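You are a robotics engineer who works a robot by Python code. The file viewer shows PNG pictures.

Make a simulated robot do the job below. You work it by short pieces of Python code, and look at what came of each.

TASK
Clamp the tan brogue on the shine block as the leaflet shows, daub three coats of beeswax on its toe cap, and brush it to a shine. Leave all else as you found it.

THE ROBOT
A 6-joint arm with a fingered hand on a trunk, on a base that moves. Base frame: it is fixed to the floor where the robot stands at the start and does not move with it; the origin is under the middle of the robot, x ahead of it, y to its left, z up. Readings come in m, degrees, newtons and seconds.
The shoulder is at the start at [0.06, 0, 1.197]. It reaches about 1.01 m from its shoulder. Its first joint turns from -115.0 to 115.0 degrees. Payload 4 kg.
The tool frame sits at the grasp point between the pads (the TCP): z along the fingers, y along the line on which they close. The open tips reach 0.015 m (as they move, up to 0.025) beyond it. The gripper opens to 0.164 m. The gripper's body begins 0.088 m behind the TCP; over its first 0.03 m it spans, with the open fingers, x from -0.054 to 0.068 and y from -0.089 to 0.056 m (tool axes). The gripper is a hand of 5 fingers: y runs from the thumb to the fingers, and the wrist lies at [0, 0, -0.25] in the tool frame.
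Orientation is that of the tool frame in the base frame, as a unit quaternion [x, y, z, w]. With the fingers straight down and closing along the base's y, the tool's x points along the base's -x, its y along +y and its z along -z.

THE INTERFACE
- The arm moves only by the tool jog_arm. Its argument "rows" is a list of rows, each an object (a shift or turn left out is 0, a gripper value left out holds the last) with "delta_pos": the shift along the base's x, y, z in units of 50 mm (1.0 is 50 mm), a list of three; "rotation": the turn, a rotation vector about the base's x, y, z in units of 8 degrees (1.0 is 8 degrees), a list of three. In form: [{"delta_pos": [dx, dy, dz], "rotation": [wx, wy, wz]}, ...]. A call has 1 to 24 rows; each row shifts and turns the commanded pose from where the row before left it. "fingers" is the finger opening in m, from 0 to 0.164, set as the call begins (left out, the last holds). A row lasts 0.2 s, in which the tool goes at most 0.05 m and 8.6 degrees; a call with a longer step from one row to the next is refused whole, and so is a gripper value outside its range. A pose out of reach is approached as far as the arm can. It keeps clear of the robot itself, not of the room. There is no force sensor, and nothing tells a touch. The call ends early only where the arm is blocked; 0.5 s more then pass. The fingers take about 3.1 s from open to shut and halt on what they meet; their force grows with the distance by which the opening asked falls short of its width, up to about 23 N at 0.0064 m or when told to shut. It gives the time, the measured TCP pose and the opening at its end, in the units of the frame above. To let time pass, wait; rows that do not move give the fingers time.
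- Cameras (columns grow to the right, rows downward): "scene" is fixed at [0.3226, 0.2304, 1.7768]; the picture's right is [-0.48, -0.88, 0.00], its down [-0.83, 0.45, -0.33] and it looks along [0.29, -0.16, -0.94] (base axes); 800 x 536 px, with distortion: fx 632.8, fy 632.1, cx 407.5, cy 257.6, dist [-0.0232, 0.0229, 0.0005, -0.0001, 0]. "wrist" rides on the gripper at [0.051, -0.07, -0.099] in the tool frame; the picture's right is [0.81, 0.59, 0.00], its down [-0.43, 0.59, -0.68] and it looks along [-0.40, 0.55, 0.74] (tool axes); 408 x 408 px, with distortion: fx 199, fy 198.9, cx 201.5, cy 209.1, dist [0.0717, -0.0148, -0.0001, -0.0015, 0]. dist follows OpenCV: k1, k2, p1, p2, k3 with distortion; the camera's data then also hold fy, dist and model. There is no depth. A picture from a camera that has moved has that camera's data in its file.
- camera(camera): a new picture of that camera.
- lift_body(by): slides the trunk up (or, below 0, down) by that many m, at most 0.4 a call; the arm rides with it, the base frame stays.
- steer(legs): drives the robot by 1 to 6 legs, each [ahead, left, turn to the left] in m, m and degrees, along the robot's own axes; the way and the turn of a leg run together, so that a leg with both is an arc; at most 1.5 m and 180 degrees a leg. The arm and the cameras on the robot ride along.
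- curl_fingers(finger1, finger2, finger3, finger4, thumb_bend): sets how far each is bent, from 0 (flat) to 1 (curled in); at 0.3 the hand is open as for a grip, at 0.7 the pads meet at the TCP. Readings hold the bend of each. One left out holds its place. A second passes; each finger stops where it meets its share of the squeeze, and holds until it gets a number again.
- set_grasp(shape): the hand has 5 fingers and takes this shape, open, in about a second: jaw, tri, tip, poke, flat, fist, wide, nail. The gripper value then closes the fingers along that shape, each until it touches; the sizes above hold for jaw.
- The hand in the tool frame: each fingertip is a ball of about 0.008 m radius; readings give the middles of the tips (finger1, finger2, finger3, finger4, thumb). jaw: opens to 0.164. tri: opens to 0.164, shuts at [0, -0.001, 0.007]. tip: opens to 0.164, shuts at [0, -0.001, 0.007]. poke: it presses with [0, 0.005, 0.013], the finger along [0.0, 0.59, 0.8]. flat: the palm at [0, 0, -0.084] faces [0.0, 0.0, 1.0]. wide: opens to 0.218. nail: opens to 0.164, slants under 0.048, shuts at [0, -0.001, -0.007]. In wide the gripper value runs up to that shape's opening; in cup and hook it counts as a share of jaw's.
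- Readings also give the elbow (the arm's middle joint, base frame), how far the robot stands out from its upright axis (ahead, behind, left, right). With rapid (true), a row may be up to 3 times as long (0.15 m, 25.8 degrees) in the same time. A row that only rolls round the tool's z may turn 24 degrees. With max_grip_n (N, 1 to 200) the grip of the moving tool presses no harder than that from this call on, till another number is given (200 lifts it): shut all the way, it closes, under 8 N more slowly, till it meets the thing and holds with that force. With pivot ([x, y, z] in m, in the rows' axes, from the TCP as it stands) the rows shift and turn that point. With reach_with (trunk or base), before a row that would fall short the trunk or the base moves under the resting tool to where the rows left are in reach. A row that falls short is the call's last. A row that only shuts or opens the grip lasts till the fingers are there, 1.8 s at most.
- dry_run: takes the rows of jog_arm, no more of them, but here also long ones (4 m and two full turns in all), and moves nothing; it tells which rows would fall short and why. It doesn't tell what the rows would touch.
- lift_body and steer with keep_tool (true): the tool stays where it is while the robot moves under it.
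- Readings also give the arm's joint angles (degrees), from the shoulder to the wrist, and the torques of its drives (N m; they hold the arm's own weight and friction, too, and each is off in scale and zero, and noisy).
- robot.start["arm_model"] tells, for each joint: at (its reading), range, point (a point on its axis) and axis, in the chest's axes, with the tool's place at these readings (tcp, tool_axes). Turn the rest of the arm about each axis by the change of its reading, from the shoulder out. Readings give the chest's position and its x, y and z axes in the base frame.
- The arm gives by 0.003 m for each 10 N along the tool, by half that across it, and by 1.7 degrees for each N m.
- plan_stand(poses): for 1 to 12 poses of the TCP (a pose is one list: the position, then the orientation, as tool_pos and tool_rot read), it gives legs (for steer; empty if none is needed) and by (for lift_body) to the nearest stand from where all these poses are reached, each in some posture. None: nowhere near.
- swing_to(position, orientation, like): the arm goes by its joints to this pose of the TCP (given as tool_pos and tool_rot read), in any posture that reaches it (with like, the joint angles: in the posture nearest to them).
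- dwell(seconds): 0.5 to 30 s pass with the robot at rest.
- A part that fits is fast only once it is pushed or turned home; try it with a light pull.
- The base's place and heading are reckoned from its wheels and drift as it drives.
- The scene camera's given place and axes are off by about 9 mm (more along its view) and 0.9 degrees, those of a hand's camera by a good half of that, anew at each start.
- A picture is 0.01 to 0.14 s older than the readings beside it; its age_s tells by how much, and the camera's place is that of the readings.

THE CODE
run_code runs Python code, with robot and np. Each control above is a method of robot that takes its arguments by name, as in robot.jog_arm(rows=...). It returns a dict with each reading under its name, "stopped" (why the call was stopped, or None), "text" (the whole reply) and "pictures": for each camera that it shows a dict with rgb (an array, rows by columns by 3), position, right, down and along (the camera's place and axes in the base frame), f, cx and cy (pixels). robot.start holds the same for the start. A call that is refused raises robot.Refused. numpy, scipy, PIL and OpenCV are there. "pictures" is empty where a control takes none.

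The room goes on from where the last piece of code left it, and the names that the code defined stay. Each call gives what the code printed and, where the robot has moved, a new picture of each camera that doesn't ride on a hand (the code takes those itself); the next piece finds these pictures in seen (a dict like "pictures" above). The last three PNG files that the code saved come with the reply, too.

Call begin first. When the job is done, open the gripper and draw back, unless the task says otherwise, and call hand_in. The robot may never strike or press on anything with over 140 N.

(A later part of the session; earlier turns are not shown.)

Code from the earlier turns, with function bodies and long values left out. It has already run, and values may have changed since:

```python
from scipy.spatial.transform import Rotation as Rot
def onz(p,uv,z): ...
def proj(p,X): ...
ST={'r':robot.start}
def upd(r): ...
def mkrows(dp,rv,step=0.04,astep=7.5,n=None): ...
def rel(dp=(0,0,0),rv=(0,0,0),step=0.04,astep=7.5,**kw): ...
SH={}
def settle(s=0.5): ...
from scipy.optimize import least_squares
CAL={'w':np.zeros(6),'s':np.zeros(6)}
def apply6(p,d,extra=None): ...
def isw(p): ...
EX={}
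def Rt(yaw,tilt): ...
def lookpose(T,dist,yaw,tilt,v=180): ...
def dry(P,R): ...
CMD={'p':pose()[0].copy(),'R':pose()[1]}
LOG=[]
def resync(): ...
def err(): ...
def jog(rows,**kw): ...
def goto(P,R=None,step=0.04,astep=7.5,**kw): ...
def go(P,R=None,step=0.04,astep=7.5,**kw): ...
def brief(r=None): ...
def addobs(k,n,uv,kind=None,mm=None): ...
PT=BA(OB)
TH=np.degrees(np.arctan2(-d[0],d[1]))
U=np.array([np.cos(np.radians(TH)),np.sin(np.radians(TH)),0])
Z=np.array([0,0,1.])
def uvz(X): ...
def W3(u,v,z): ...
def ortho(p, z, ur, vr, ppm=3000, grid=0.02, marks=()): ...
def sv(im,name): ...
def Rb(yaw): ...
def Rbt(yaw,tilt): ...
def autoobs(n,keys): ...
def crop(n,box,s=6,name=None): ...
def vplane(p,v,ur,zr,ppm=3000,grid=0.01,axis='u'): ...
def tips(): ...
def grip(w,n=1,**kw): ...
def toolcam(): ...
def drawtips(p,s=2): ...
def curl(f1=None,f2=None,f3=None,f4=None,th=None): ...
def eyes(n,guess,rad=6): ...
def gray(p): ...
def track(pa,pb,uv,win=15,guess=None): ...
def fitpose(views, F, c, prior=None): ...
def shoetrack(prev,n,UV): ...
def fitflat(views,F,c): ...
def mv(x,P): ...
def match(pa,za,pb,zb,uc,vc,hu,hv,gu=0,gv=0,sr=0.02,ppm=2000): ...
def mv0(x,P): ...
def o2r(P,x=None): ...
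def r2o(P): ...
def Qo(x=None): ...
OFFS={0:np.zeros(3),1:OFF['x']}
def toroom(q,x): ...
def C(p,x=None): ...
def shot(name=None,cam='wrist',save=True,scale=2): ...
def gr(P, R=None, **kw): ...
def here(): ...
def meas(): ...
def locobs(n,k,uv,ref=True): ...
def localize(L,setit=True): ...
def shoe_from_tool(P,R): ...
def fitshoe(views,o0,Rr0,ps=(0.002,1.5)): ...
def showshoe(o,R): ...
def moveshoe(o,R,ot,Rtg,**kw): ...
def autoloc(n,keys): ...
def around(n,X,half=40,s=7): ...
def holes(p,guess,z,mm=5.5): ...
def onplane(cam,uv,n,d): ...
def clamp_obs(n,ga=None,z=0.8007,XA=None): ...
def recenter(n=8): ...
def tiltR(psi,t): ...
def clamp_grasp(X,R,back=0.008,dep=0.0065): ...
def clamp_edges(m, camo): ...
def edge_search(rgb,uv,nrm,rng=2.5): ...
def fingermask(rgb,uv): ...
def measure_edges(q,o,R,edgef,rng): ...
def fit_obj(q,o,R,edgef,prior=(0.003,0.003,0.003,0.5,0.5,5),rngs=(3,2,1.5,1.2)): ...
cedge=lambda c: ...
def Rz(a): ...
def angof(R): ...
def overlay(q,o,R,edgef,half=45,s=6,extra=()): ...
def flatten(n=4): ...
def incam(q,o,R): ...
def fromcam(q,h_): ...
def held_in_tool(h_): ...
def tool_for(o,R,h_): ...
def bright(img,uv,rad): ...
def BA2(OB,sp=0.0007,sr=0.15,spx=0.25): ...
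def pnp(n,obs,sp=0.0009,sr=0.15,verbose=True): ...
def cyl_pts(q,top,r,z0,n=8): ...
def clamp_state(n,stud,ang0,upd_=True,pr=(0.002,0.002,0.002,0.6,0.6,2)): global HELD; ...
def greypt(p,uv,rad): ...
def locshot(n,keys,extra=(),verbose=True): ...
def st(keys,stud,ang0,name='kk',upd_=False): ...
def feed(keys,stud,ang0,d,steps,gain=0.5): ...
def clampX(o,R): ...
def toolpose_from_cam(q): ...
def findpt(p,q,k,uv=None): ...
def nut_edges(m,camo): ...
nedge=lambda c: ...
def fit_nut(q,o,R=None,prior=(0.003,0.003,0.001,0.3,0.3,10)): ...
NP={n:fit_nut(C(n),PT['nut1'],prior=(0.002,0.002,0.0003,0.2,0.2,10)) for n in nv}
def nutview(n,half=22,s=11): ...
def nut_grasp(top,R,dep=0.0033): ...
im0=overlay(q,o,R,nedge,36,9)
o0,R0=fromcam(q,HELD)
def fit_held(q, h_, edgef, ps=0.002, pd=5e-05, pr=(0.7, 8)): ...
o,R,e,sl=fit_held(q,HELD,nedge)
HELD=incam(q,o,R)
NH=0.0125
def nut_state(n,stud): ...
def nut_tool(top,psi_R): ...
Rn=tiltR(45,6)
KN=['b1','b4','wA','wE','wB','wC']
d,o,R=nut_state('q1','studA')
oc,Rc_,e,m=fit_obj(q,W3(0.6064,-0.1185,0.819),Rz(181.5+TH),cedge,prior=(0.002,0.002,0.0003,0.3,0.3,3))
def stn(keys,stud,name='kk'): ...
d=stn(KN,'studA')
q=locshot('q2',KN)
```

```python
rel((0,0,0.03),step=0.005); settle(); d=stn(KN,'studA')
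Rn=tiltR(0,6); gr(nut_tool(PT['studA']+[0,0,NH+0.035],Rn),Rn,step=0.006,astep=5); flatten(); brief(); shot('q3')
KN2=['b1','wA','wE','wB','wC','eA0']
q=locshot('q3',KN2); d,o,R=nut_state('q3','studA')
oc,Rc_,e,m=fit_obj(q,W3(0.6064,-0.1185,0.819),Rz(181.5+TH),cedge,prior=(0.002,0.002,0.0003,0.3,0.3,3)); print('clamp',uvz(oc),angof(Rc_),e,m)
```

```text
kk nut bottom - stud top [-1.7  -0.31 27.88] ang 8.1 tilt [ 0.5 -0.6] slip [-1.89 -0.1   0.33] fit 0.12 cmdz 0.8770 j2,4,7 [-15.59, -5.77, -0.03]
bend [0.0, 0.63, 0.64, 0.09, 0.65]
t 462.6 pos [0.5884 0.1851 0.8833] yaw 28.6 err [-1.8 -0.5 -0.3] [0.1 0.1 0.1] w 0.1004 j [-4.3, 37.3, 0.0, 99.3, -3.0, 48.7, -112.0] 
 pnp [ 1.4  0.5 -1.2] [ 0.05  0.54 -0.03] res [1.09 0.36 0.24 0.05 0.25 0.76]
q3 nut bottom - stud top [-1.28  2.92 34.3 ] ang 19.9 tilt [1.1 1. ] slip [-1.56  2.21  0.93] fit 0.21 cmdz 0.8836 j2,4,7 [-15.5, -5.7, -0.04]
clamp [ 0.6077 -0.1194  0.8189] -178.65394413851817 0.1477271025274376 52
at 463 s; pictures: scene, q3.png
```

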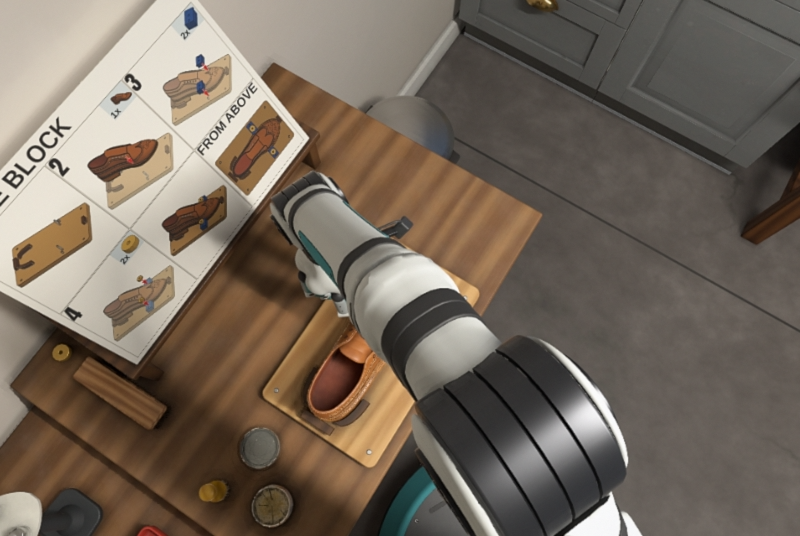

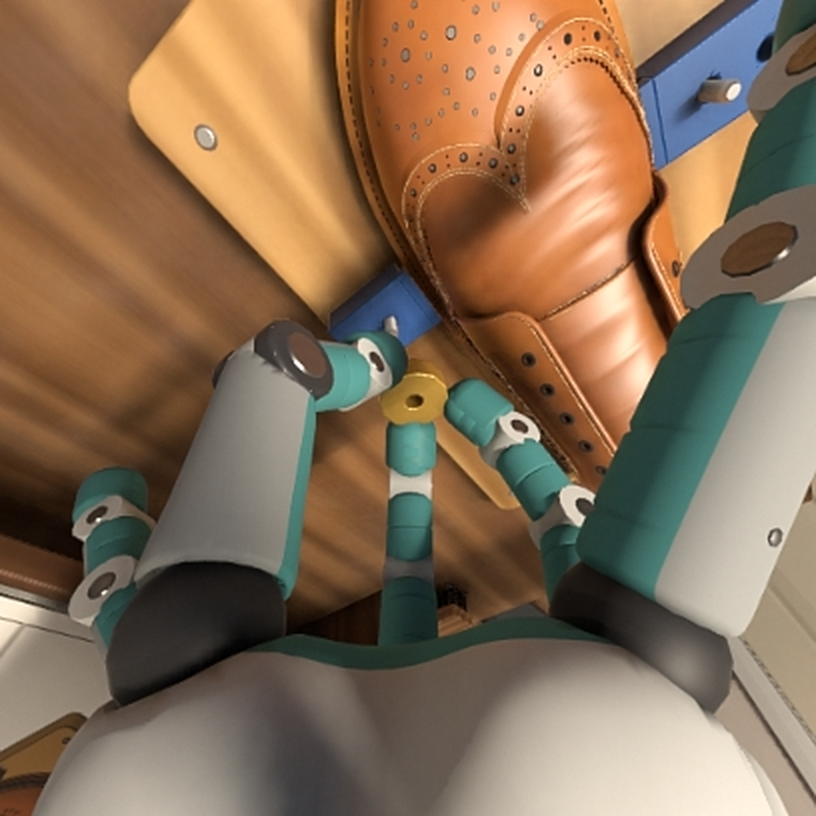

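```python
print(tips().round(4).tolist())
q=C('q3'); o,R,e,sl=fit_held(q,HELD,nedge); HELD=incam(q,o,R); print(held_in_tool(HELD)[0])
gr(W3(0.64,-0.14,0.92),step=0.015); Rg=tiltR(-90,6); gr(W3(0.70,-0.187,0.90),Rg,step=0.015)
P=nut_tool(W3(0.70,-0.187,0.7922),Rg); gr(P+[0,0,0.012],Rg,step=0.012); gr(P+[0,0,0.0005],Rg,step=0.003); brief()
grip(0.038); settle(); shot('r1')
q=locshot('r1',['b1']); o,R,e,m=fit_nut(q,W3(0.70,-0.187,0.7922),prior=(0.003,0.003,0.00003,0.2,0.2,10)); Pt,Rtl=toolpose_from_cam(q); dl=nut_grasp(o,Rg)-Pt; print(uvz(o),uvz(dl)*1000,e,uvz(Pt-here()[0])*1000)
```

```text
[[0.1116, -0.0365, -0.0113], [0.0132, 0.0181, 0.0072], [-0.0097, 0.0168, 0.0068], [-0.1099, -0.036, -0.0094], [0.0001, -0.0149, 0.0051]]
[0.0017 0.0025 0.0034]
t 471.6 pos [0.7028 0.166  0.7971] yaw -61.4 err [-0.6 -1.1  1.2] [-0.  -0.1  0. ] w 0.1004 j [1.3, 60.0, 0.0, 71.5, 6.7, 51.4, -34.0] 
 pnp [-0.2  0.6 -0.3] [ 0.01 -0.01 -0.02] res [0.02]
[ 0.6993 -0.1881  0.7922] [ 2.8491  1.238  -3.5435] 0.260312877122822 [-1.1252 -0.9609  2.5348]
at 474 s; pictures: scene, r1.png
```

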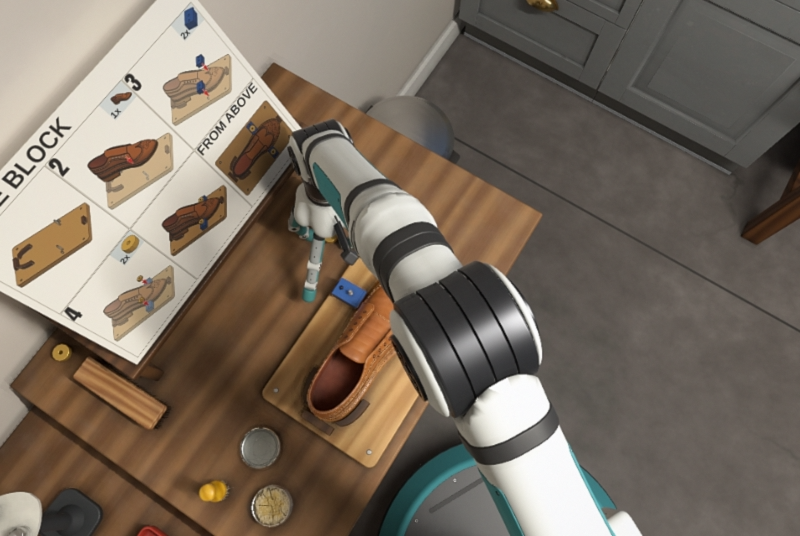

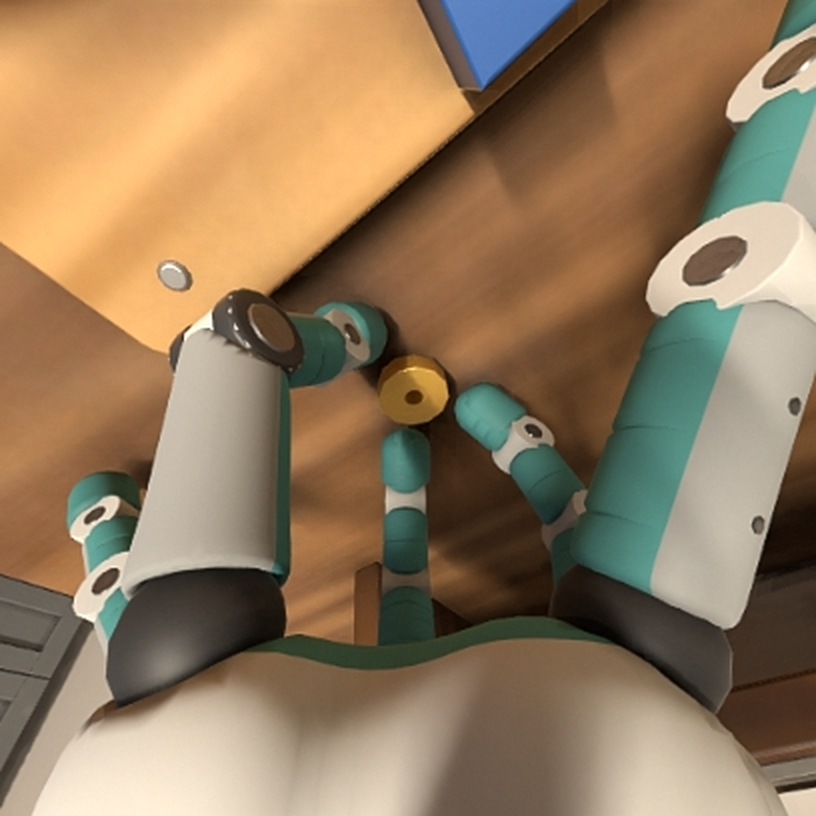

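```python
def toolest(n):
    p=SH[n]; q=apply6(p,CAL['w']); a=toolpose_from_cam(q)[0]; return (a+p['tool_pos']+1.5*p['cmd'][0])/3.5
def blend(n):
    # per-shot correction that moves the camera onto the blended tool position
    p=SH[n]; a=toolpose_from_cam(apply6(p,CAL['w']))[0]; return np.r_[toolest(n)-a,0,0,0]
def pnp(n,obs,sp=0.0006,sr=0.15,verbose=True):
    p=SH[n]; e0=blend(n) if USEB['on'] else np.zeros(6)
    if not len(obs): EX[n]=e0; return
    X=np.array([a for a,b,c in obs]); uv=np.array([b for a,b,c in obs]); sg=np.array([c for a,b,c in obs])[:,None]
    def f(e): return np.r_[((proj(toroom(apply6(p,CAL['w'],e),OFFS[p['ep']]),X)-uv)/sg).ravel(),(e[:3]-e0[:3])/(sp if USEB['on'] else 0.0009),e[3:]/np.radians(sr)]
    o=least_squares(f,e0,x_scale=0.001,loss='soft_l1',f_scale=2); EX[n]=o.x
    if verbose: print(' pnp',(o.x[:3]*1000).round(1),np.degrees(o.x[3:]).round(2),'res',(np.abs(o.fun[:-6].reshape(-1,2)*sg).max(1)).round(2))
USEB={'on':True}
def nutfix(n,guess,R=None,keys=['b1']):
    q=locshot(n,keys,verbose=False); o,R,e,m=fit_nut(q,guess,R,prior=(0.003,0.003,0.00003,0.2,0.2,10)); Pt,Rtl=toolpose_from_cam(q); dl=nut_grasp(o,Rg)-Pt; print(n,uvz(o),'to go',(uvz(dl)*1000).round(2),'fit %.2f'%e); return o,R,dl
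o,R,dl=nutfix('r1',o)
rel(dl,step=0.002); settle(); shot('r2',save=False); o,R,dl=nutfix('r2',o,R)
grip(0.016,max_grip_n=12); print(ST['r']['width'],tips().round(4).tolist())
shot('r3',save=False); o,R,dl=nutfix('r3',o,R); HELD=incam(C('r3'),o,R); print(held_in_tool(HELD)[0])
rel((0,0,0.02),step=0.005); settle()
def flat1(which='f1',n=4):
    i=0 if which=='f1' else 3
    for k in range(n):
        if ST['r']['bend'][i]<=0.04: break
        curl(**{which:0})
    print('bend',ST['r']['bend'])
flat1()
shot('r4',save=False); q=C('r4'); o,R,e,sl=fit_held(q,HELD,nedge); print(sl,e,np.degrees(uvz(R.apply([0,0,1]))[:2])); HELD=incam(q,o,R); print(held_in_tool(HELD)[0],tips().round(4).tolist())
Rn=tiltR(-5,6)
gr(W3(0.69,-0.17,0.92),step=0.02); gr(W3(0.63,-0.13,0.92),Rn,step=0.02); gr(nut_tool(PT['studA']+[0,0,NH+0.045],Rn),Rn,step=0.006); brief(); shot('r5')
q=locshot('r5',['b1','studB']); d,o,R=nut_state('r5','studA')
oc,Rc_,e,m=fit_obj(q,W3(0.6064,-0.1185,0.819),Rz(181.5+TH),cedge,prior=(0.002,0.002,0.0003,0.3,0.3,3)); print('clamp',uvz(oc),angof(Rc_),e,m)
for k in ['wA','wE','wB','wC','eA0']: print(k,(uvz(onz(q,findpt(SH['r5'],q,k),PT[k][2])[0]-PT[k])*1000).round(2))
```

```text
r1 [ 0.6987 -0.1883  0.7922] to go [ 2.27  1.51 -2.61] fit 0.24
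r2 [ 0.6977 -0.1886  0.7922] to go [-1.79  0.96 -0.86] fit 0.17
0.0231 [[0.104, -0.0333, -0.0021], [0.0112, 0.0154, 0.0061], [-0.0106, 0.0153, 0.0051], [-0.106, -0.0351, -0.0062], [0.0003, -0.0175, 0.0065]]
r3 [ 0.699  -0.1881  0.7922] to go [-0.5   0.13  0.4 ] fit 0.09
[ 0.0005 -0.0005  0.0023]
bend [0.03, 0.65, 0.65, 0.27, 0.65]
[-0.076   0.1626 -0.1023] 0.1691011768897886 [ 0.6247 -1.2472]
[ 0.0007 -0.0006  0.0025] [[0.1103, -0.0364, -0.0093], [0.0112, 0.0154, 0.0061], [-0.0107, 0.0154, 0.0059], [-0.0896, -0.0292, 0.005], [0.0001, -0.0177, 0.0056]]
t 487.7 pos [0.5903 0.1862 0.8929] yaw 23.3 err [ 0.1 -0.2  1. ] [-0.1  0.1 -0.2] w 0.0993 j [-4.1, 36.8, 0.0, 98.6, -2.6, 50.2, -107.2] 
 pnp [0.2 0.7 0.6] [-0.01  0.06 -0.07] res [0.01 0.05]
r5 nut bottom - stud top [-0.97  0.06 45.67] ang 10.8 tilt [2.1 0.7] slip [-0.03  0.06  0.03] fit 0.14 cmdz 0.8919 j2,4,7 [-15.61, -5.91, -0.05]
clamp [ 0.606  -0.1187  0.8191] -179.2155208771971 0.16305339628466592 54
wA [-2.39  0.83  0.  ]
wE [-2.28  0.83  0.  ]
wB [-2.3   0.83  0.  ]
wC [-2.36  0.97  0.  ]
eA0 [-1.88  0.71  0.  ]
at 488 s; pictures: scene, r5.png
```

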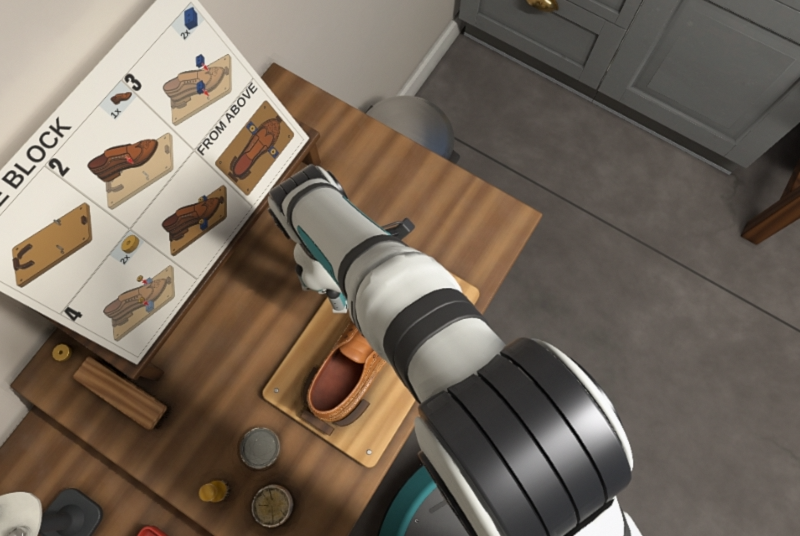

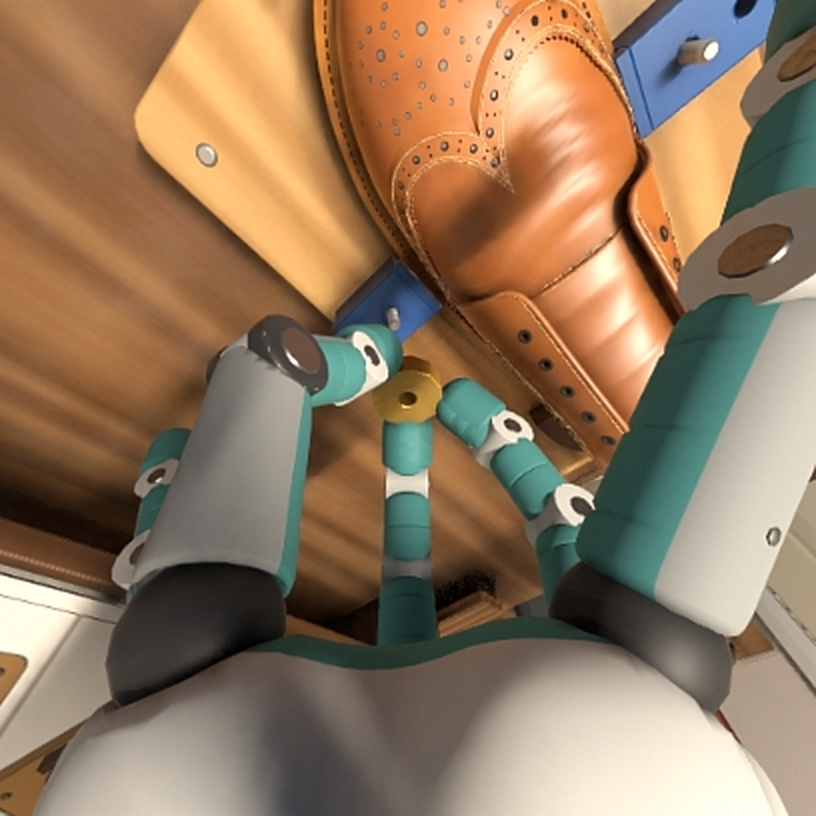

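```python
for k in ['wA','wE','wB','wC','eA0']: PT[k]=PT[k]+W3(-0.0022,0.0008,0)
HELD=(HELD[0]*(1+0.0008/np.linalg.norm(HELD[0])),HELD[1]); print(held_in_tool(HELD)[0])
KN2=['b1','wA','wE','wB','eA0','studB']
d=stn(KN2,'studA')
rel(W3(-d[0]/1000,-d[1]/1000,-(d[2]-16)/1000),step=0.004); settle(); d=stn(KN2,'studA')
KN2=['b1','wA','wE','wB','eA0']
def feedn(keys,stud,d,steps,gain=0.6,t0=None):
    for s in steps:
        rel(W3(-gain*np.clip(d[0],-1.5,1.5)/1000,-gain*np.clip(d[1],-1.5,1.5)/1000,-s/1000),step=0.002); settle(); d=stn(keys,stud)
        t=ST['r']['joint torques']
        if t0 is not None and (t[1]-t0[1]>2.0 or t[3]-t0[3]>2.0): print('contact'); break
    return d
T0=ST['r']['joint torques']
d=feedn(KN2,'studA',d,[5,4,3,2,0],t0=T0)
```

```text
[ 0.0004 -0.0001  0.0031]
kk nut bottom - stud top [-0.65  0.59 44.88] ang 11.4 tilt [1.7 0.7] slip [-0.03  0.08  0.04] fit 0.12 cmdz 0.8919 j2,4,7 [-15.61, -5.91, -0.05]
kk nut bottom - stud top [-0.    0.59 15.11] ang 16.0 tilt [2.1 0.8] slip [-0.06  0.09  0.03] fit 0.17 cmdz 0.8630 j2,4,7 [-16.19, -5.73, 0.0]
kk nut bottom - stud top [-0.76  0.16 10.68] ang 17.0 tilt [2.1 0.9] slip [-0.14  0.14  0.04] fit 0.29 cmdz 0.8580 j2,4,7 [-16.21, -5.31, -0.03]
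kk nut bottom - stud top [-1.27 -0.64  6.73] ang 15.5 tilt [1.9 1.2] slip [-0.19  0.18  0.05] fit 0.29 cmdz 0.8540 j2,4,7 [-16.1, -5.45, -0.02]
kk nut bottom - stud top [ 0.11 -0.4   4.11] ang 14.8 tilt [1.9 1.2] slip [-0.19  0.2   0.05] fit 0.30 cmdz 0.8510 j2,4,7 [-16.33, -5.38, -0.02]
kk nut bottom - stud top [0.19 0.02 1.45] ang 15.1 tilt [1.9 1.1] slip [-0.19  0.19  0.05] fit 0.31 cmdz 0.8490 j2,4,7 [-16.04, -5.52, -0.03]
kk nut bottom - stud top [0.18 0.03 1.46] ang 14.7 tilt [1.9 1.1] slip [-0.18  0.17  0.04] fit 0.28 cmdz 0.8490 j2,4,7 [-16.16, -5.51, -0.02]
at 496 s; pictures: scene
```

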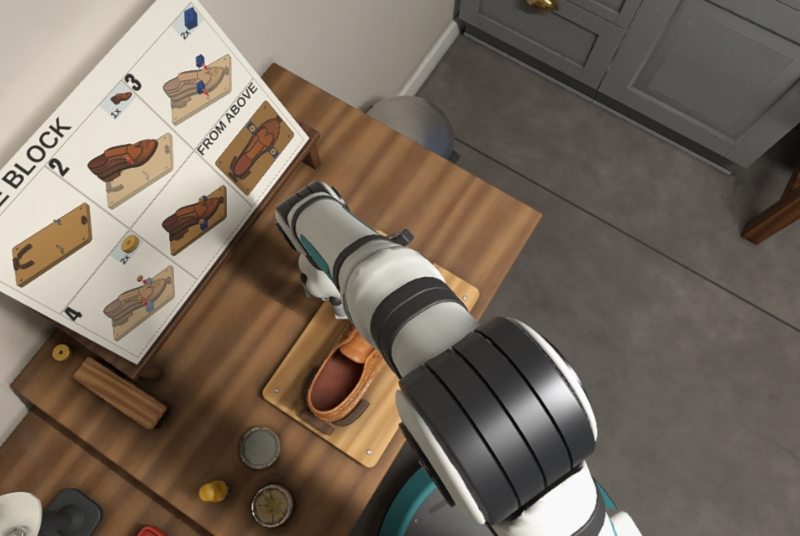

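```python
d=feedn(KN2,'studA',d,[1,1,1,1,1,1,1,1],gain=0.4,t0=T0); shot('r6'); print(ST['r']['bend'])
```

```text
kk nut bottom - stud top [0.03 0.18 0.28] ang 14.3 tilt [2.1 1.2] slip [-0.18  0.2   0.06] fit 0.33 cmdz 0.8480 j2,4,7 [-15.93, -5.3, -0.01]
kk nut bottom - stud top [ 0.36 -0.09 -0.78] ang 14.0 tilt [2.2 1.2] slip [-0.19  0.2   0.05] fit 0.29 cmdz 0.8470 j2,4,7 [-16.3, -5.3, -0.01]
kk nut bottom - stud top [ 0.13  0.58 -1.96] ang 14.4 tilt [2.2 1.4] slip [-0.19  0.21  0.06] fit 0.32 cmdz 0.8460 j2,4,7 [-16.39, -5.66, -0.04]
kk nut bottom - stud top [ 0.12  0.78 -3.01] ang 14.5 tilt [1.8 1.1] slip [-0.13  0.11  0.02] fit 0.27 cmdz 0.8450 j2,4,7 [-15.74, -4.68, -0.03]
kk nut bottom - stud top [-0.46  0.17 -3.98] ang 14.7 tilt [1.9 1.2] slip [-0.17  0.18  0.05] fit 0.35 cmdz 0.8440 j2,4,7 [-16.21, -5.5, -0.03]
kk nut bottom - stud top [-0.11 -0.11 -5.  ] ang 14.4 tilt [2.  1.1] slip [-0.15  0.17  0.05] fit 0.34 cmdz 0.8430 j2,4,7 [-16.2, -5.36, -0.04]
kk nut bottom - stud top [-0.13 -0.09 -5.06] ang 14.5 tilt [2.  1.2] slip [-0.16  0.18  0.05] fit 0.34 cmdz 0.8420 j2,4,7 [-16.23, -5.28, -0.03]
kk nut bottom - stud top [ 0.03  0.28 -6.36] ang 14.3 tilt [2.  1.2] slip [-0.14  0.16  0.05] fit 0.32 cmdz 0.8410 j2,4,7 [-16.18, -5.34, -0.04]
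[0.03, 0.65, 0.65, 0.27, 0.65]
at 504 s; pictures: scene, r6.png
```

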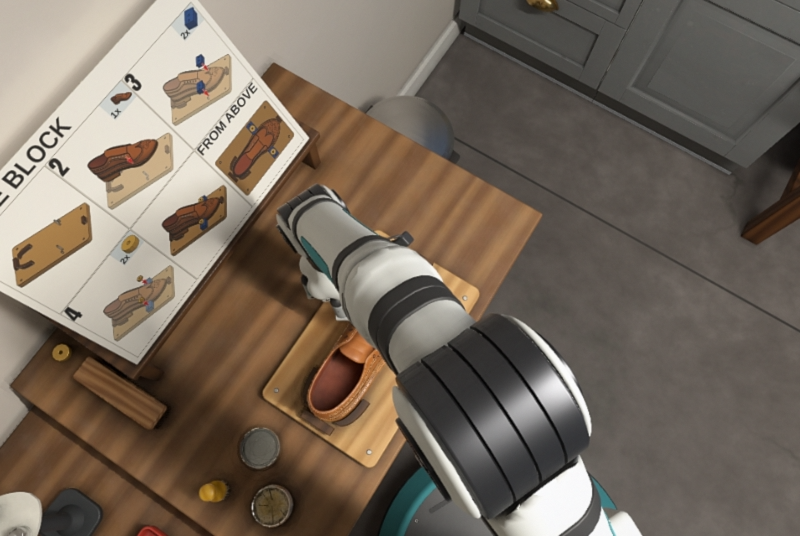

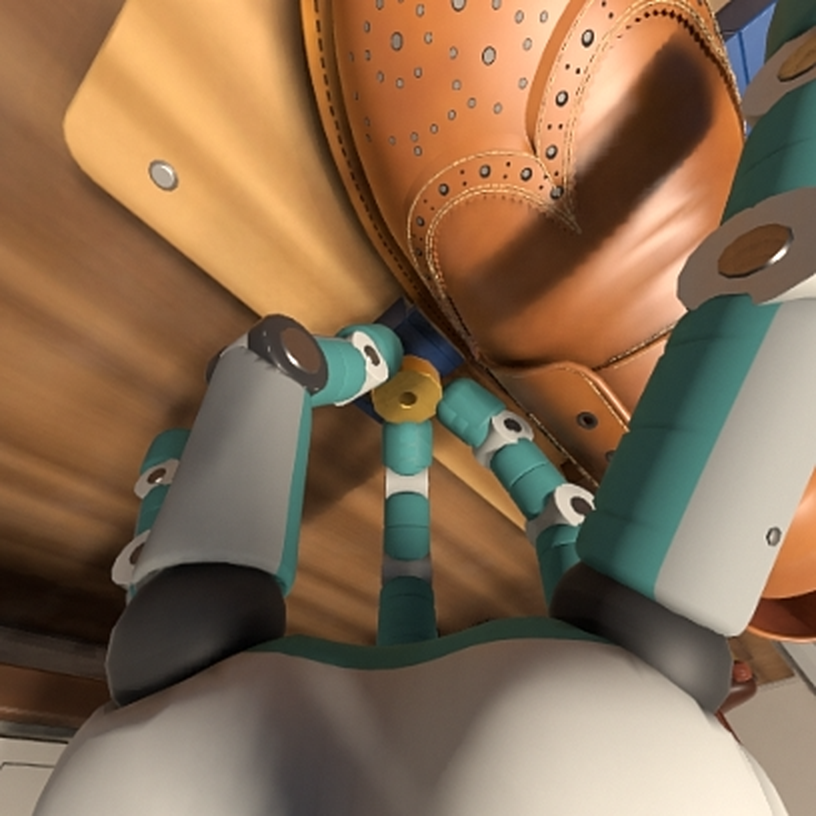

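```python
d=feedn(KN2,'studA',d,[1,1,1,1,1,1,1,1,1],gain=0.3,t0=T0); shot('r7'); print(ST['r']['bend'])
```

```text
kk nut bottom - stud top [ 0.12 -0.04 -7.44] ang 14.4 tilt [2.2 0.9] slip [-0.2   0.1  -0.01] fit 0.23 cmdz 0.8400 j2,4,7 [-16.68, -5.87, 0.0]
kk nut bottom - stud top [-0.24  0.08 -9.02] ang 14.4 tilt [0.6 0.3] slip [-0.53 -0.17 -0.31] fit 0.20 cmdz 0.8390 j2,4,7 [-16.56, -5.68, -0.02]
kk nut bottom - stud top [-0.14  0.36 -9.48] ang 13.9 tilt [1.  0.4] slip [-0.79  0.06 -0.27] fit 0.21 cmdz 0.8380 j2,4,7 [-15.8, -6.15, -0.02]
kk nut bottom - stud top [ 0.02  0.47 -9.79] ang 13.4 tilt [0.8 0.5] slip [-0.78 -0.08 -0.36] fit 0.24 cmdz 0.8370 j2,4,7 [-15.57, -5.17, -0.08]
kk nut bottom - stud top [ 0.04  0.62 -9.99] ang 13.2 tilt [0.7 0.3] slip [-0.76  0.23 -0.16] fit 0.23 cmdz 0.8360 j2,4,7 [-14.81, -5.35, -0.05]
kk nut bottom - stud top [  0.12   0.73 -10.17] ang 14.2 tilt [0.9 0.3] slip [-0.77  0.56  0.05] fit 0.27 cmdz 0.8350 j2,4,7 [-13.99, -5.33, -0.07]
contact
[0.03, 0.65, 0.66, 0.27, 0.65]
at 510 s; pictures: scene, r7.png
```

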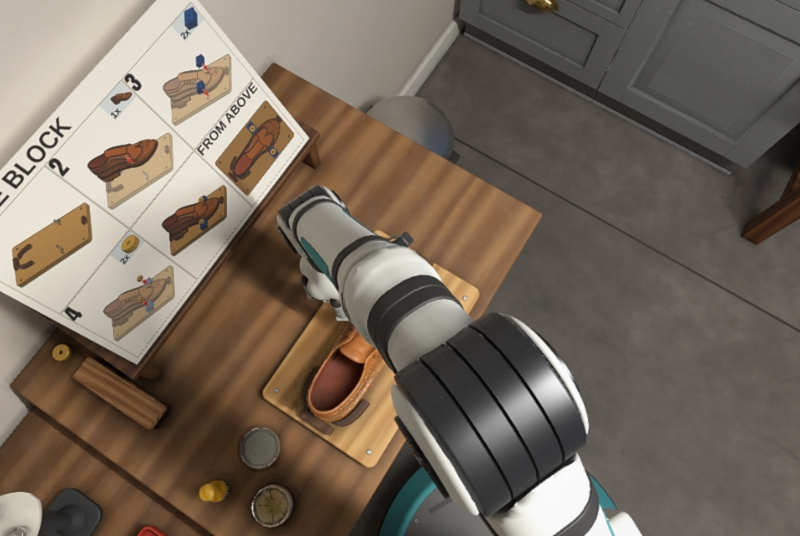

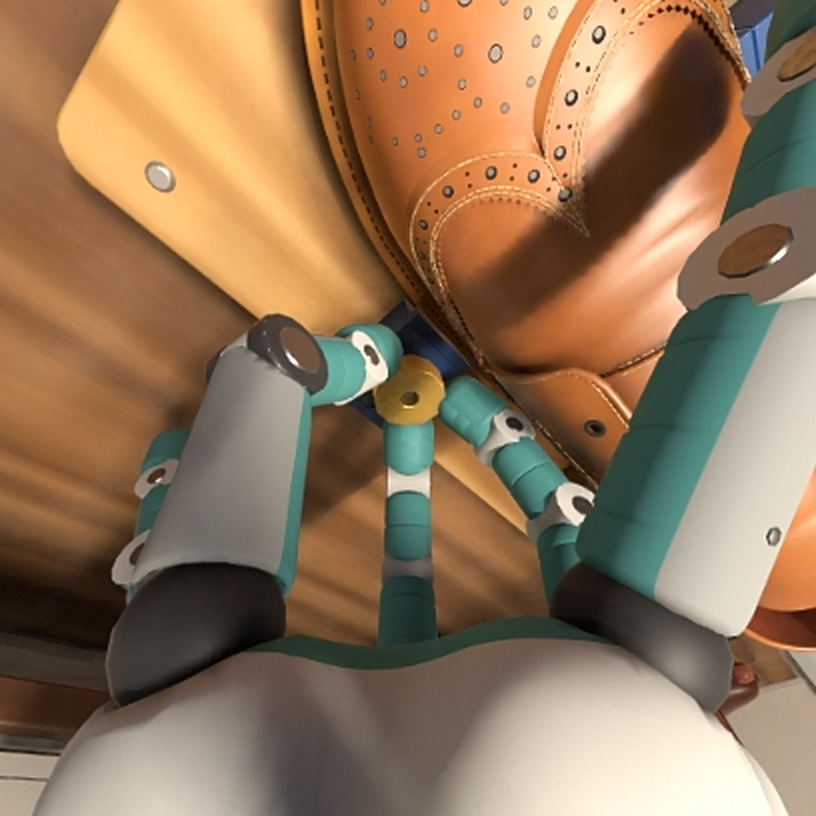

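```python
rel((0,0,0.003)); grip(0.034); settle(); shot('r8',save=False)
rel(W3(0.003,0,0.015),step=0.004); rel(W3(0.02,0,0.06),step=0.015); grip(0.07)
gr(W3(0.64,-0.16,0.93),tiltR(36,0),step=0.015); shot('r9',save=False)
gr(W3(0.66,-0.17,0.92),Rbt(60,-15),step=0.015); brief(); shot('r10')
for n in ['r9','r10']:
    q=locshot(n,['b1','b4'] if n=='r9' else ['b4']); o,R,e,m=fit_nut(q,W3(0.6064,-0.1185,0.8345),prior=(0.0003,0.0003,0.003,0.3,0.3,10)); oc,Rc_,ec,m=fit_obj(q,W3(0.6066,-0.1185,0.819),Rz(181.5+TH),cedge,prior=(0.002,0.002,0.002,0.3,0.3,3)); print(n,uvz(o),angof(R)%30,e,'clamp',uvz(oc),ec)
sv(np.hstack([around(n,W3(0.6064,-0.1185,0.825),45,8) for n in ['r9','r10']]),'o')
```

```text
t 519.2 pos [0.6514 0.1685 0.9233] yaw 79.0 err [-9.9  2.6  3.3] [-5.5 -3.5 -9.6] w 0.0702 j [1.0, 43.0, 0.0, 82.5, 6.0, 61.9, -172.6] 
 pnp [1.5 0.9 0.2] [ 0.16  0.05 -0.68] res [0.14 0.5 ]
r9 [ 0.608  -0.1192  0.837 ] 12.782501853096534 0.1600677740361263 clamp [ 0.6086 -0.1189  0.8199] 0.11676784563173298
 pnp [ 4.1 -1.7 -0.7] [0.16 0.3  0.19] res [0.36]
r10 [ 0.6068 -0.1191  0.8315] 29.777309981750207 0.2703384358529318 clamp [ 0.608  -0.1205  0.8163] 0.16512749185787695
at 519 s; pictures: scene, r10.png, o.png
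```

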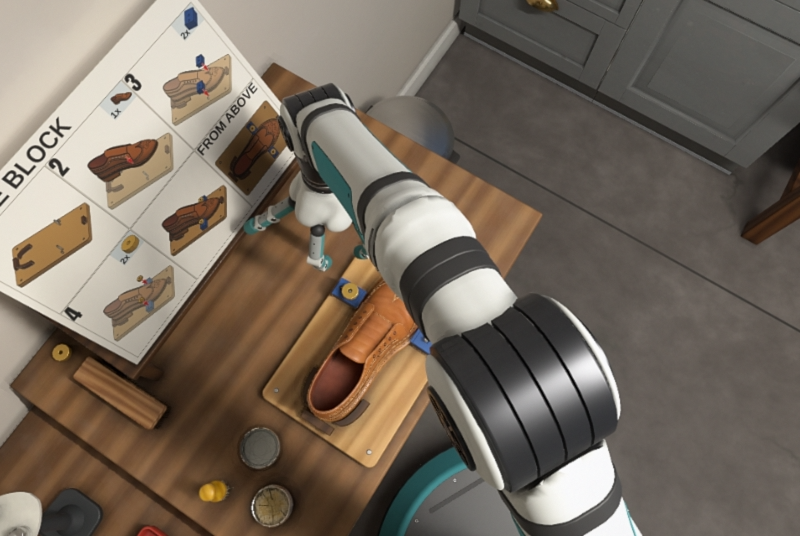

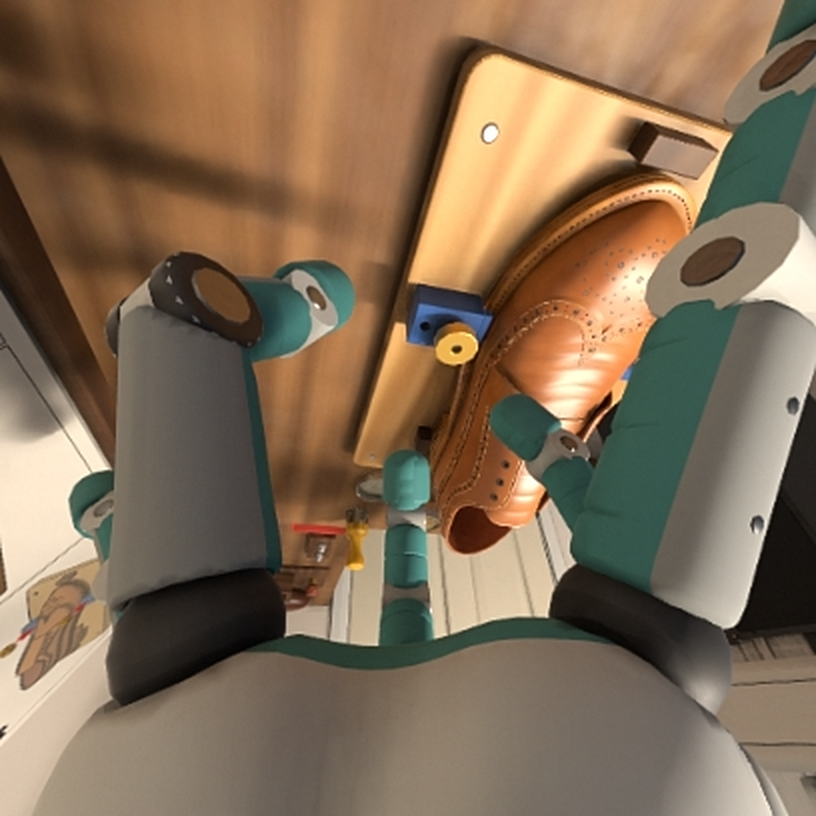

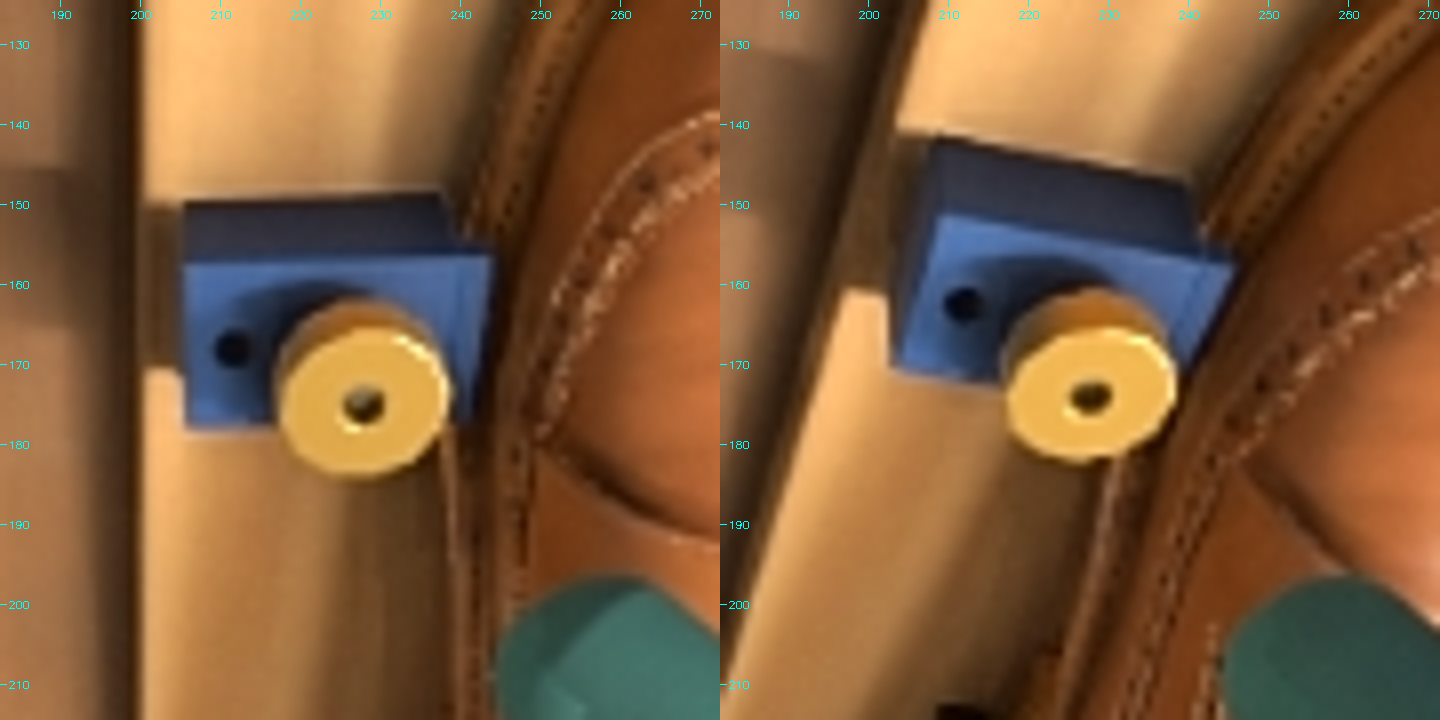

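```python
resync(); LOG.clear()
def rows_for(poses,step=0.03,astep=7.5):
    rows=[]; p,R=CMD['p'],CMD['R']
    for P,Rr in poses:
        P=r2o(P); Rr=Qo().inv()*Rr; rows+=mkrows(P-p,(Rr*R.inv()).as_rotvec(degrees=True),step,astep); p,R=P,Rr
    return rows
def follow(poses,step=0.03,astep=7.5,**kw): return jog(rows_for(poses,step,astep),**kw)
_jog=jog
def jog(rows,**kw):
    r=_jog(rows,**kw); e=err()
    if not r['stopped'] and (np.linalg.norm(e[0])>14 or np.linalg.norm(e[1])>4): print('LARGE ERROR',e[0].round(1),e[1].round(1),r['text'][-300:])
    return r
def turnpose(side,phi,zc,theta=28,out=0.0):
    if side=='A': psi,od,a=18,U,np.radians(198)
    else: psi,od,a=-18,-U,np.radians(-18)
    lean=Rot.from_rotvec(np.cross(Z,od)*theta,degrees=True)
    R=Rz(phi)*lean*Rb(psi); m=np.array([0.006*np.cos(a),0.006*np.sin(a),0.006])
    c=np.r_[PT['stud'+side][:2],zc]; return c-R.apply(m)-R.apply([0,0,out]),R
gr(W3(0.63,-0.13,0.93),tiltR(18,5),step=0.015); brief()
r=upd(robot.lift_body(by=0.17,keep_tool=True)); print(r['stopped'],r['trunk travel left (down, up)']); settle(); brief()
for ph in (40,0,-40):
    P,R=turnpose('A',ph,0.832); print(ph,uvz(P),uvz(R.apply([0,0,-1])),[uvz(P+R.apply(t)).round(3).tolist() for t in ([0.112,-0.036,-0.011],[-0.112,-0.036,-0.011])])
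print(robot.dry_run(rows=rows_for([turnpose('A',ph,0.832) for ph in (35,25,15,5,-5,-15,-25,-35)],1,40))['text'])
```

```text
t 521.1 pos [0.6166 0.1864 0.931 ] yaw 46.3 err [ 0.7 -0.3  1. ] [ 0.3 -0.1 -0.2] w 0.0702 j [-4.3, 35.3, 0.0, 94.3, -3.6, 54.0, -129.5] 
None [-0.845, 0.145]
t 524.6 pos [0.6156 0.1869 0.9301] yaw 46.3 err [-0.3  0.2  0.1] [ 0.4 -0.1 -0.3] w 0.0702 j [-4.4, 54.0, 0.0, 91.1, -4.7, 38.6, -127.9] 
40 [ 0.6045 -0.1201  0.8401] [0.3596 0.3018 0.8829] [[0.588, -0.224, 0.895], [0.688, -0.05, 0.795]]
0 [ 0.6039 -0.1185  0.8401] [0.4695 0.     0.8829] [[0.525, -0.187, 0.895], [0.713, -0.118, 0.795]]
-40 [ 0.6045 -0.1169  0.8401] [ 0.3596 -0.3018  0.8829] [[0.5, -0.119, 0.895], [0.688, -0.187, 0.795]]
every row is in reach
fingertips at the last pose, as now bent (base frame): [[0.501, 0.125, 0.895], [0.558, 0.214, 0.851], [0.602, 0.225, 0.829], [0.698, 0.172, 0.795], [0.592, 0.144, 0.829]]
at 525 s; pictures: scene
```

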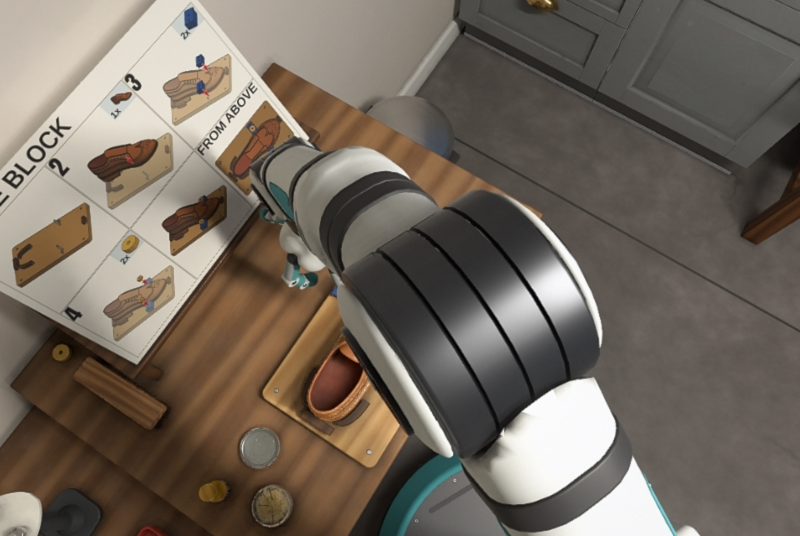

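```python
grip(0.036,max_grip_n=15)
P,R=turnpose('A',30,0.832); gr(P+[0,0,0.06],R,step=0.012,astep=5); gr(P+[0,0,0.025],R,step=0.006); brief(); shot('t1')
CL={'A':(W3(0.6066,-0.1185,0.819),Rz(181.4+TH)),'B':(W3(0.4670,-0.1186,0.819),Rz(-1.3+TH))}
def blockstate(n,side,keys,ztop=0.835,Rn=None,verbose=True):
    q=locshot(n,keys,verbose=False)
    oc,Rc_,ec,m=fit_obj(q,*CL[side],cedge,prior=(0.0015,0.0015,0.0005,0.2,0.2,0.7))
    dc=oc-CL[side][0]; g=np.r_[PT['stud'+side][:2],ztop]+dc
    o,R,e,mm=fit_nut(q,g,Rn,prior=(0.0002,0.0002,0.002,0.3,0.3,10))
    if verbose: print(n,'clamp off',(uvz(dc)*1000).round(1),'fit %.2f/%d'%(ec,m),'nut top above clamp %.2f'%((o[2]-oc[2])*1000),'ang %.1f'%(angof(R)%30),'fit %.2f/%d'%(e,mm),'tool-cmd',(uvz(toolpose_from_cam(q)[0]-dc-o2r(SH[n]['cmd'][0]))*1000).round(1))
    return q,oc,Rc_,o,R
q,oc,Rc_,o,Rn=blockstate('t1','A',['b1','wA','wE'])
```

```text
t 530.9 pos [0.5902 0.1833 0.8669] yaw 74.4 err [ 1.9 -0.1  1.8] [ 0.1  0.  -0.2] w 0.0352 j [-12.0, 69.4, 0.0, 76.4, -23.8, 56.7, -137.0] 
t1 clamp off [-2.9  0.8 -5.8] fit 0.60/27 nut top above clamp 18.20 ang 11.1 fit 0.14/28 tool-cmd [ 3.8 -1.4  6.9]
at 531 s; pictures: scene, t1.png
```

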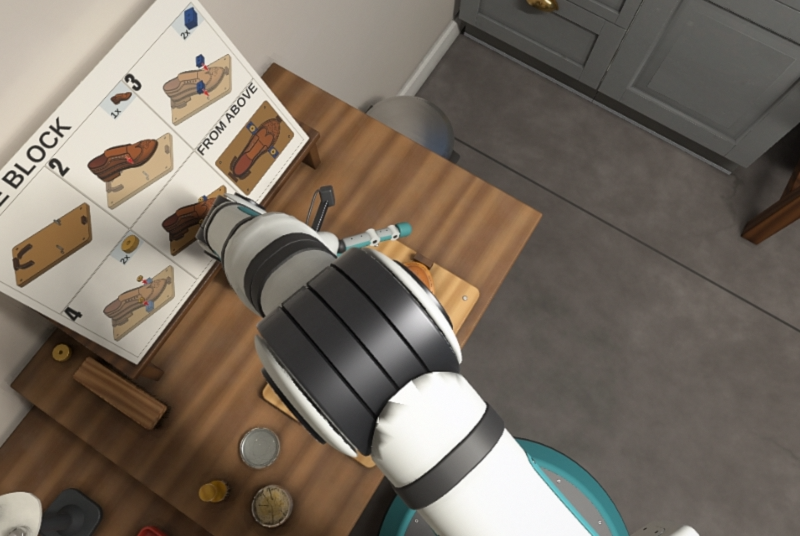

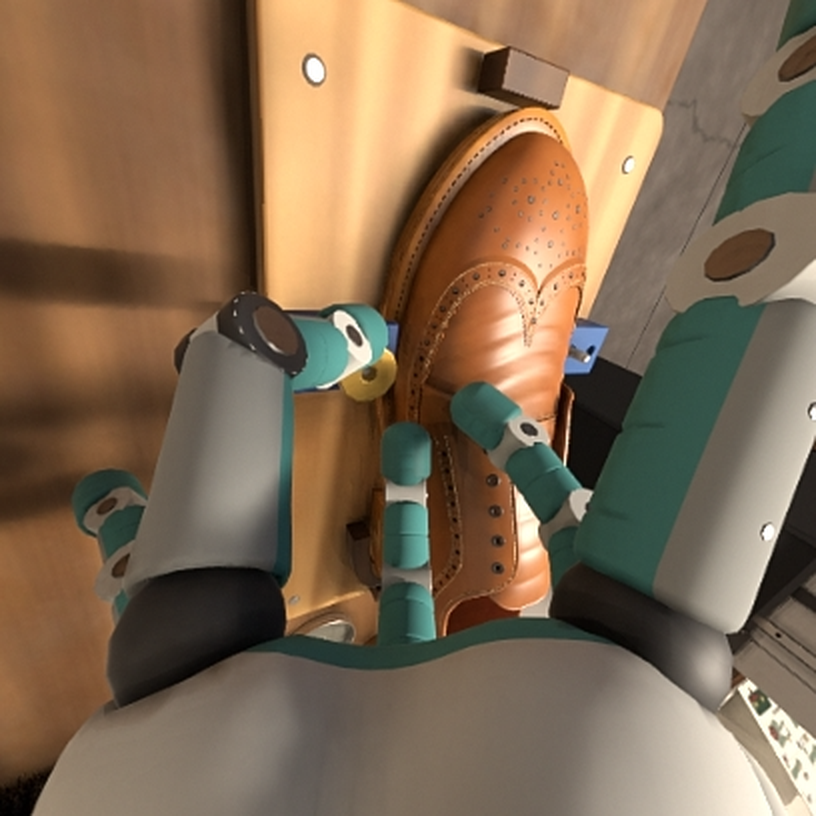

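```python
KT=['b1','b2','b4','wA','wE','wB']
def nutst(n,side,keys,ztop,Rn=None,verbose=True):
    q=locshot(n,keys,verbose=False); g=np.r_[PT['stud'+side][:2],ztop]
    o,R,e,mm=fit_nut(q,g,Rn,prior=(0.0002,0.0002,0.002,0.3,0.3,10)); t=ST['r']['joint torques']
    if verbose: print(n,'nut top %.4f'%o[2],'ang %.1f'%(angof(R)%30),'fit %.2f/%d'%(e,mm),'tool-cmd',(uvz(toolpose_from_cam(q)[0]-o2r(SH[n]['cmd'][0]))*1000).round(1),'tq',t)
    return o,R
o,Rn=nutst('t1','A',KT,0.835)
gr(P+[0,0,0.008],R,step=0.004); shot('t2',save=False); o,Rn=nutst('t2','A',KT,0.835)
gr(P,R,step=0.003); shot('t2'); o,Rn=nutst('t2','A',KT,0.835)
grip(0.012,max_grip_n=15); settle(); shot('t3'); o,Rn=nutst('t3','A',KT,0.835); print(ST['r']['width'],tips().round(4).tolist())
for ph in (20,10,0):
    follow([turnpose('A',ph+5,0.832),turnpose('A',ph,0.832)]); shot('t4',save=(ph==0)); o,Rn=nutst('t4','A',KT,0.835)
print(ST['r']['width'],tips().round(4).tolist())
```

```text
t1 nut top 0.8353 ang 11.3 fit 0.06/27 tool-cmd [ 0.9 -0.6  1.3] tq [-0.49, -19.13, -1.45, -3.83, -0.1, 0.27, 0.01]
t2 nut top 0.8356 ang 12.6 fit 0.11/50 tool-cmd [ 0.1 -0.8  2.1] tq [-0.38, -19.14, -1.4, -4.07, -0.09, 0.25, -0.01]
t2 nut top 0.8372 ang 11.5 fit 0.17/62 tool-cmd [ 1.6 -1.6  4.3] tq [0.05, -16.67, -1.41, -1.99, 0.27, 0.59, 0.05]
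t3 nut top 0.8346 ang 22.2 fit 0.12/30 tool-cmd [ 0.1 -1.9  1.1] tq [-1.41, -18.73, -1.54, -3.73, 0.23, 0.2, -0.05]
0.019 [[0.0967, -0.0323, 0.002], [0.0063, 0.0073, 0.002], [-0.0107, 0.0178, 0.0068], [-0.0987, -0.032, 0.0009], [-0.0006, -0.0168, 0.0053]]
t4 nut top 0.8362 ang 2.1 fit 0.13/31 tool-cmd [-0.2 -1.8  2.6] tq [-2.43, -19.03, -1.46, -4.54, 0.66, -0.09, 0.09]
t4 nut top 0.8361 ang 2.9 fit 0.10/29 tool-cmd [-0.8 -1.7  2.7] tq [-2.97, -19.99, -1.38, -6.67, 0.81, -0.59, 0.14]
t4 nut top 0.8364 ang 21.2 fit 0.11/30 tool-cmd [-1.1 -1.4  2.8] tq [-3.42, -19.82, -1.26, -6.53, 0.94, -0.59, -0.06]
0.0189 [[0.0886, -0.0287, 0.0048], [0.005, 0.007, 0.002], [-0.0115, 0.016, 0.0073], [-0.0892, -0.0286, 0.0054], [0.0001, -0.0156, 0.0061]]
at 539 s; pictures: scene, t2.png, t3.png, t4.png
```

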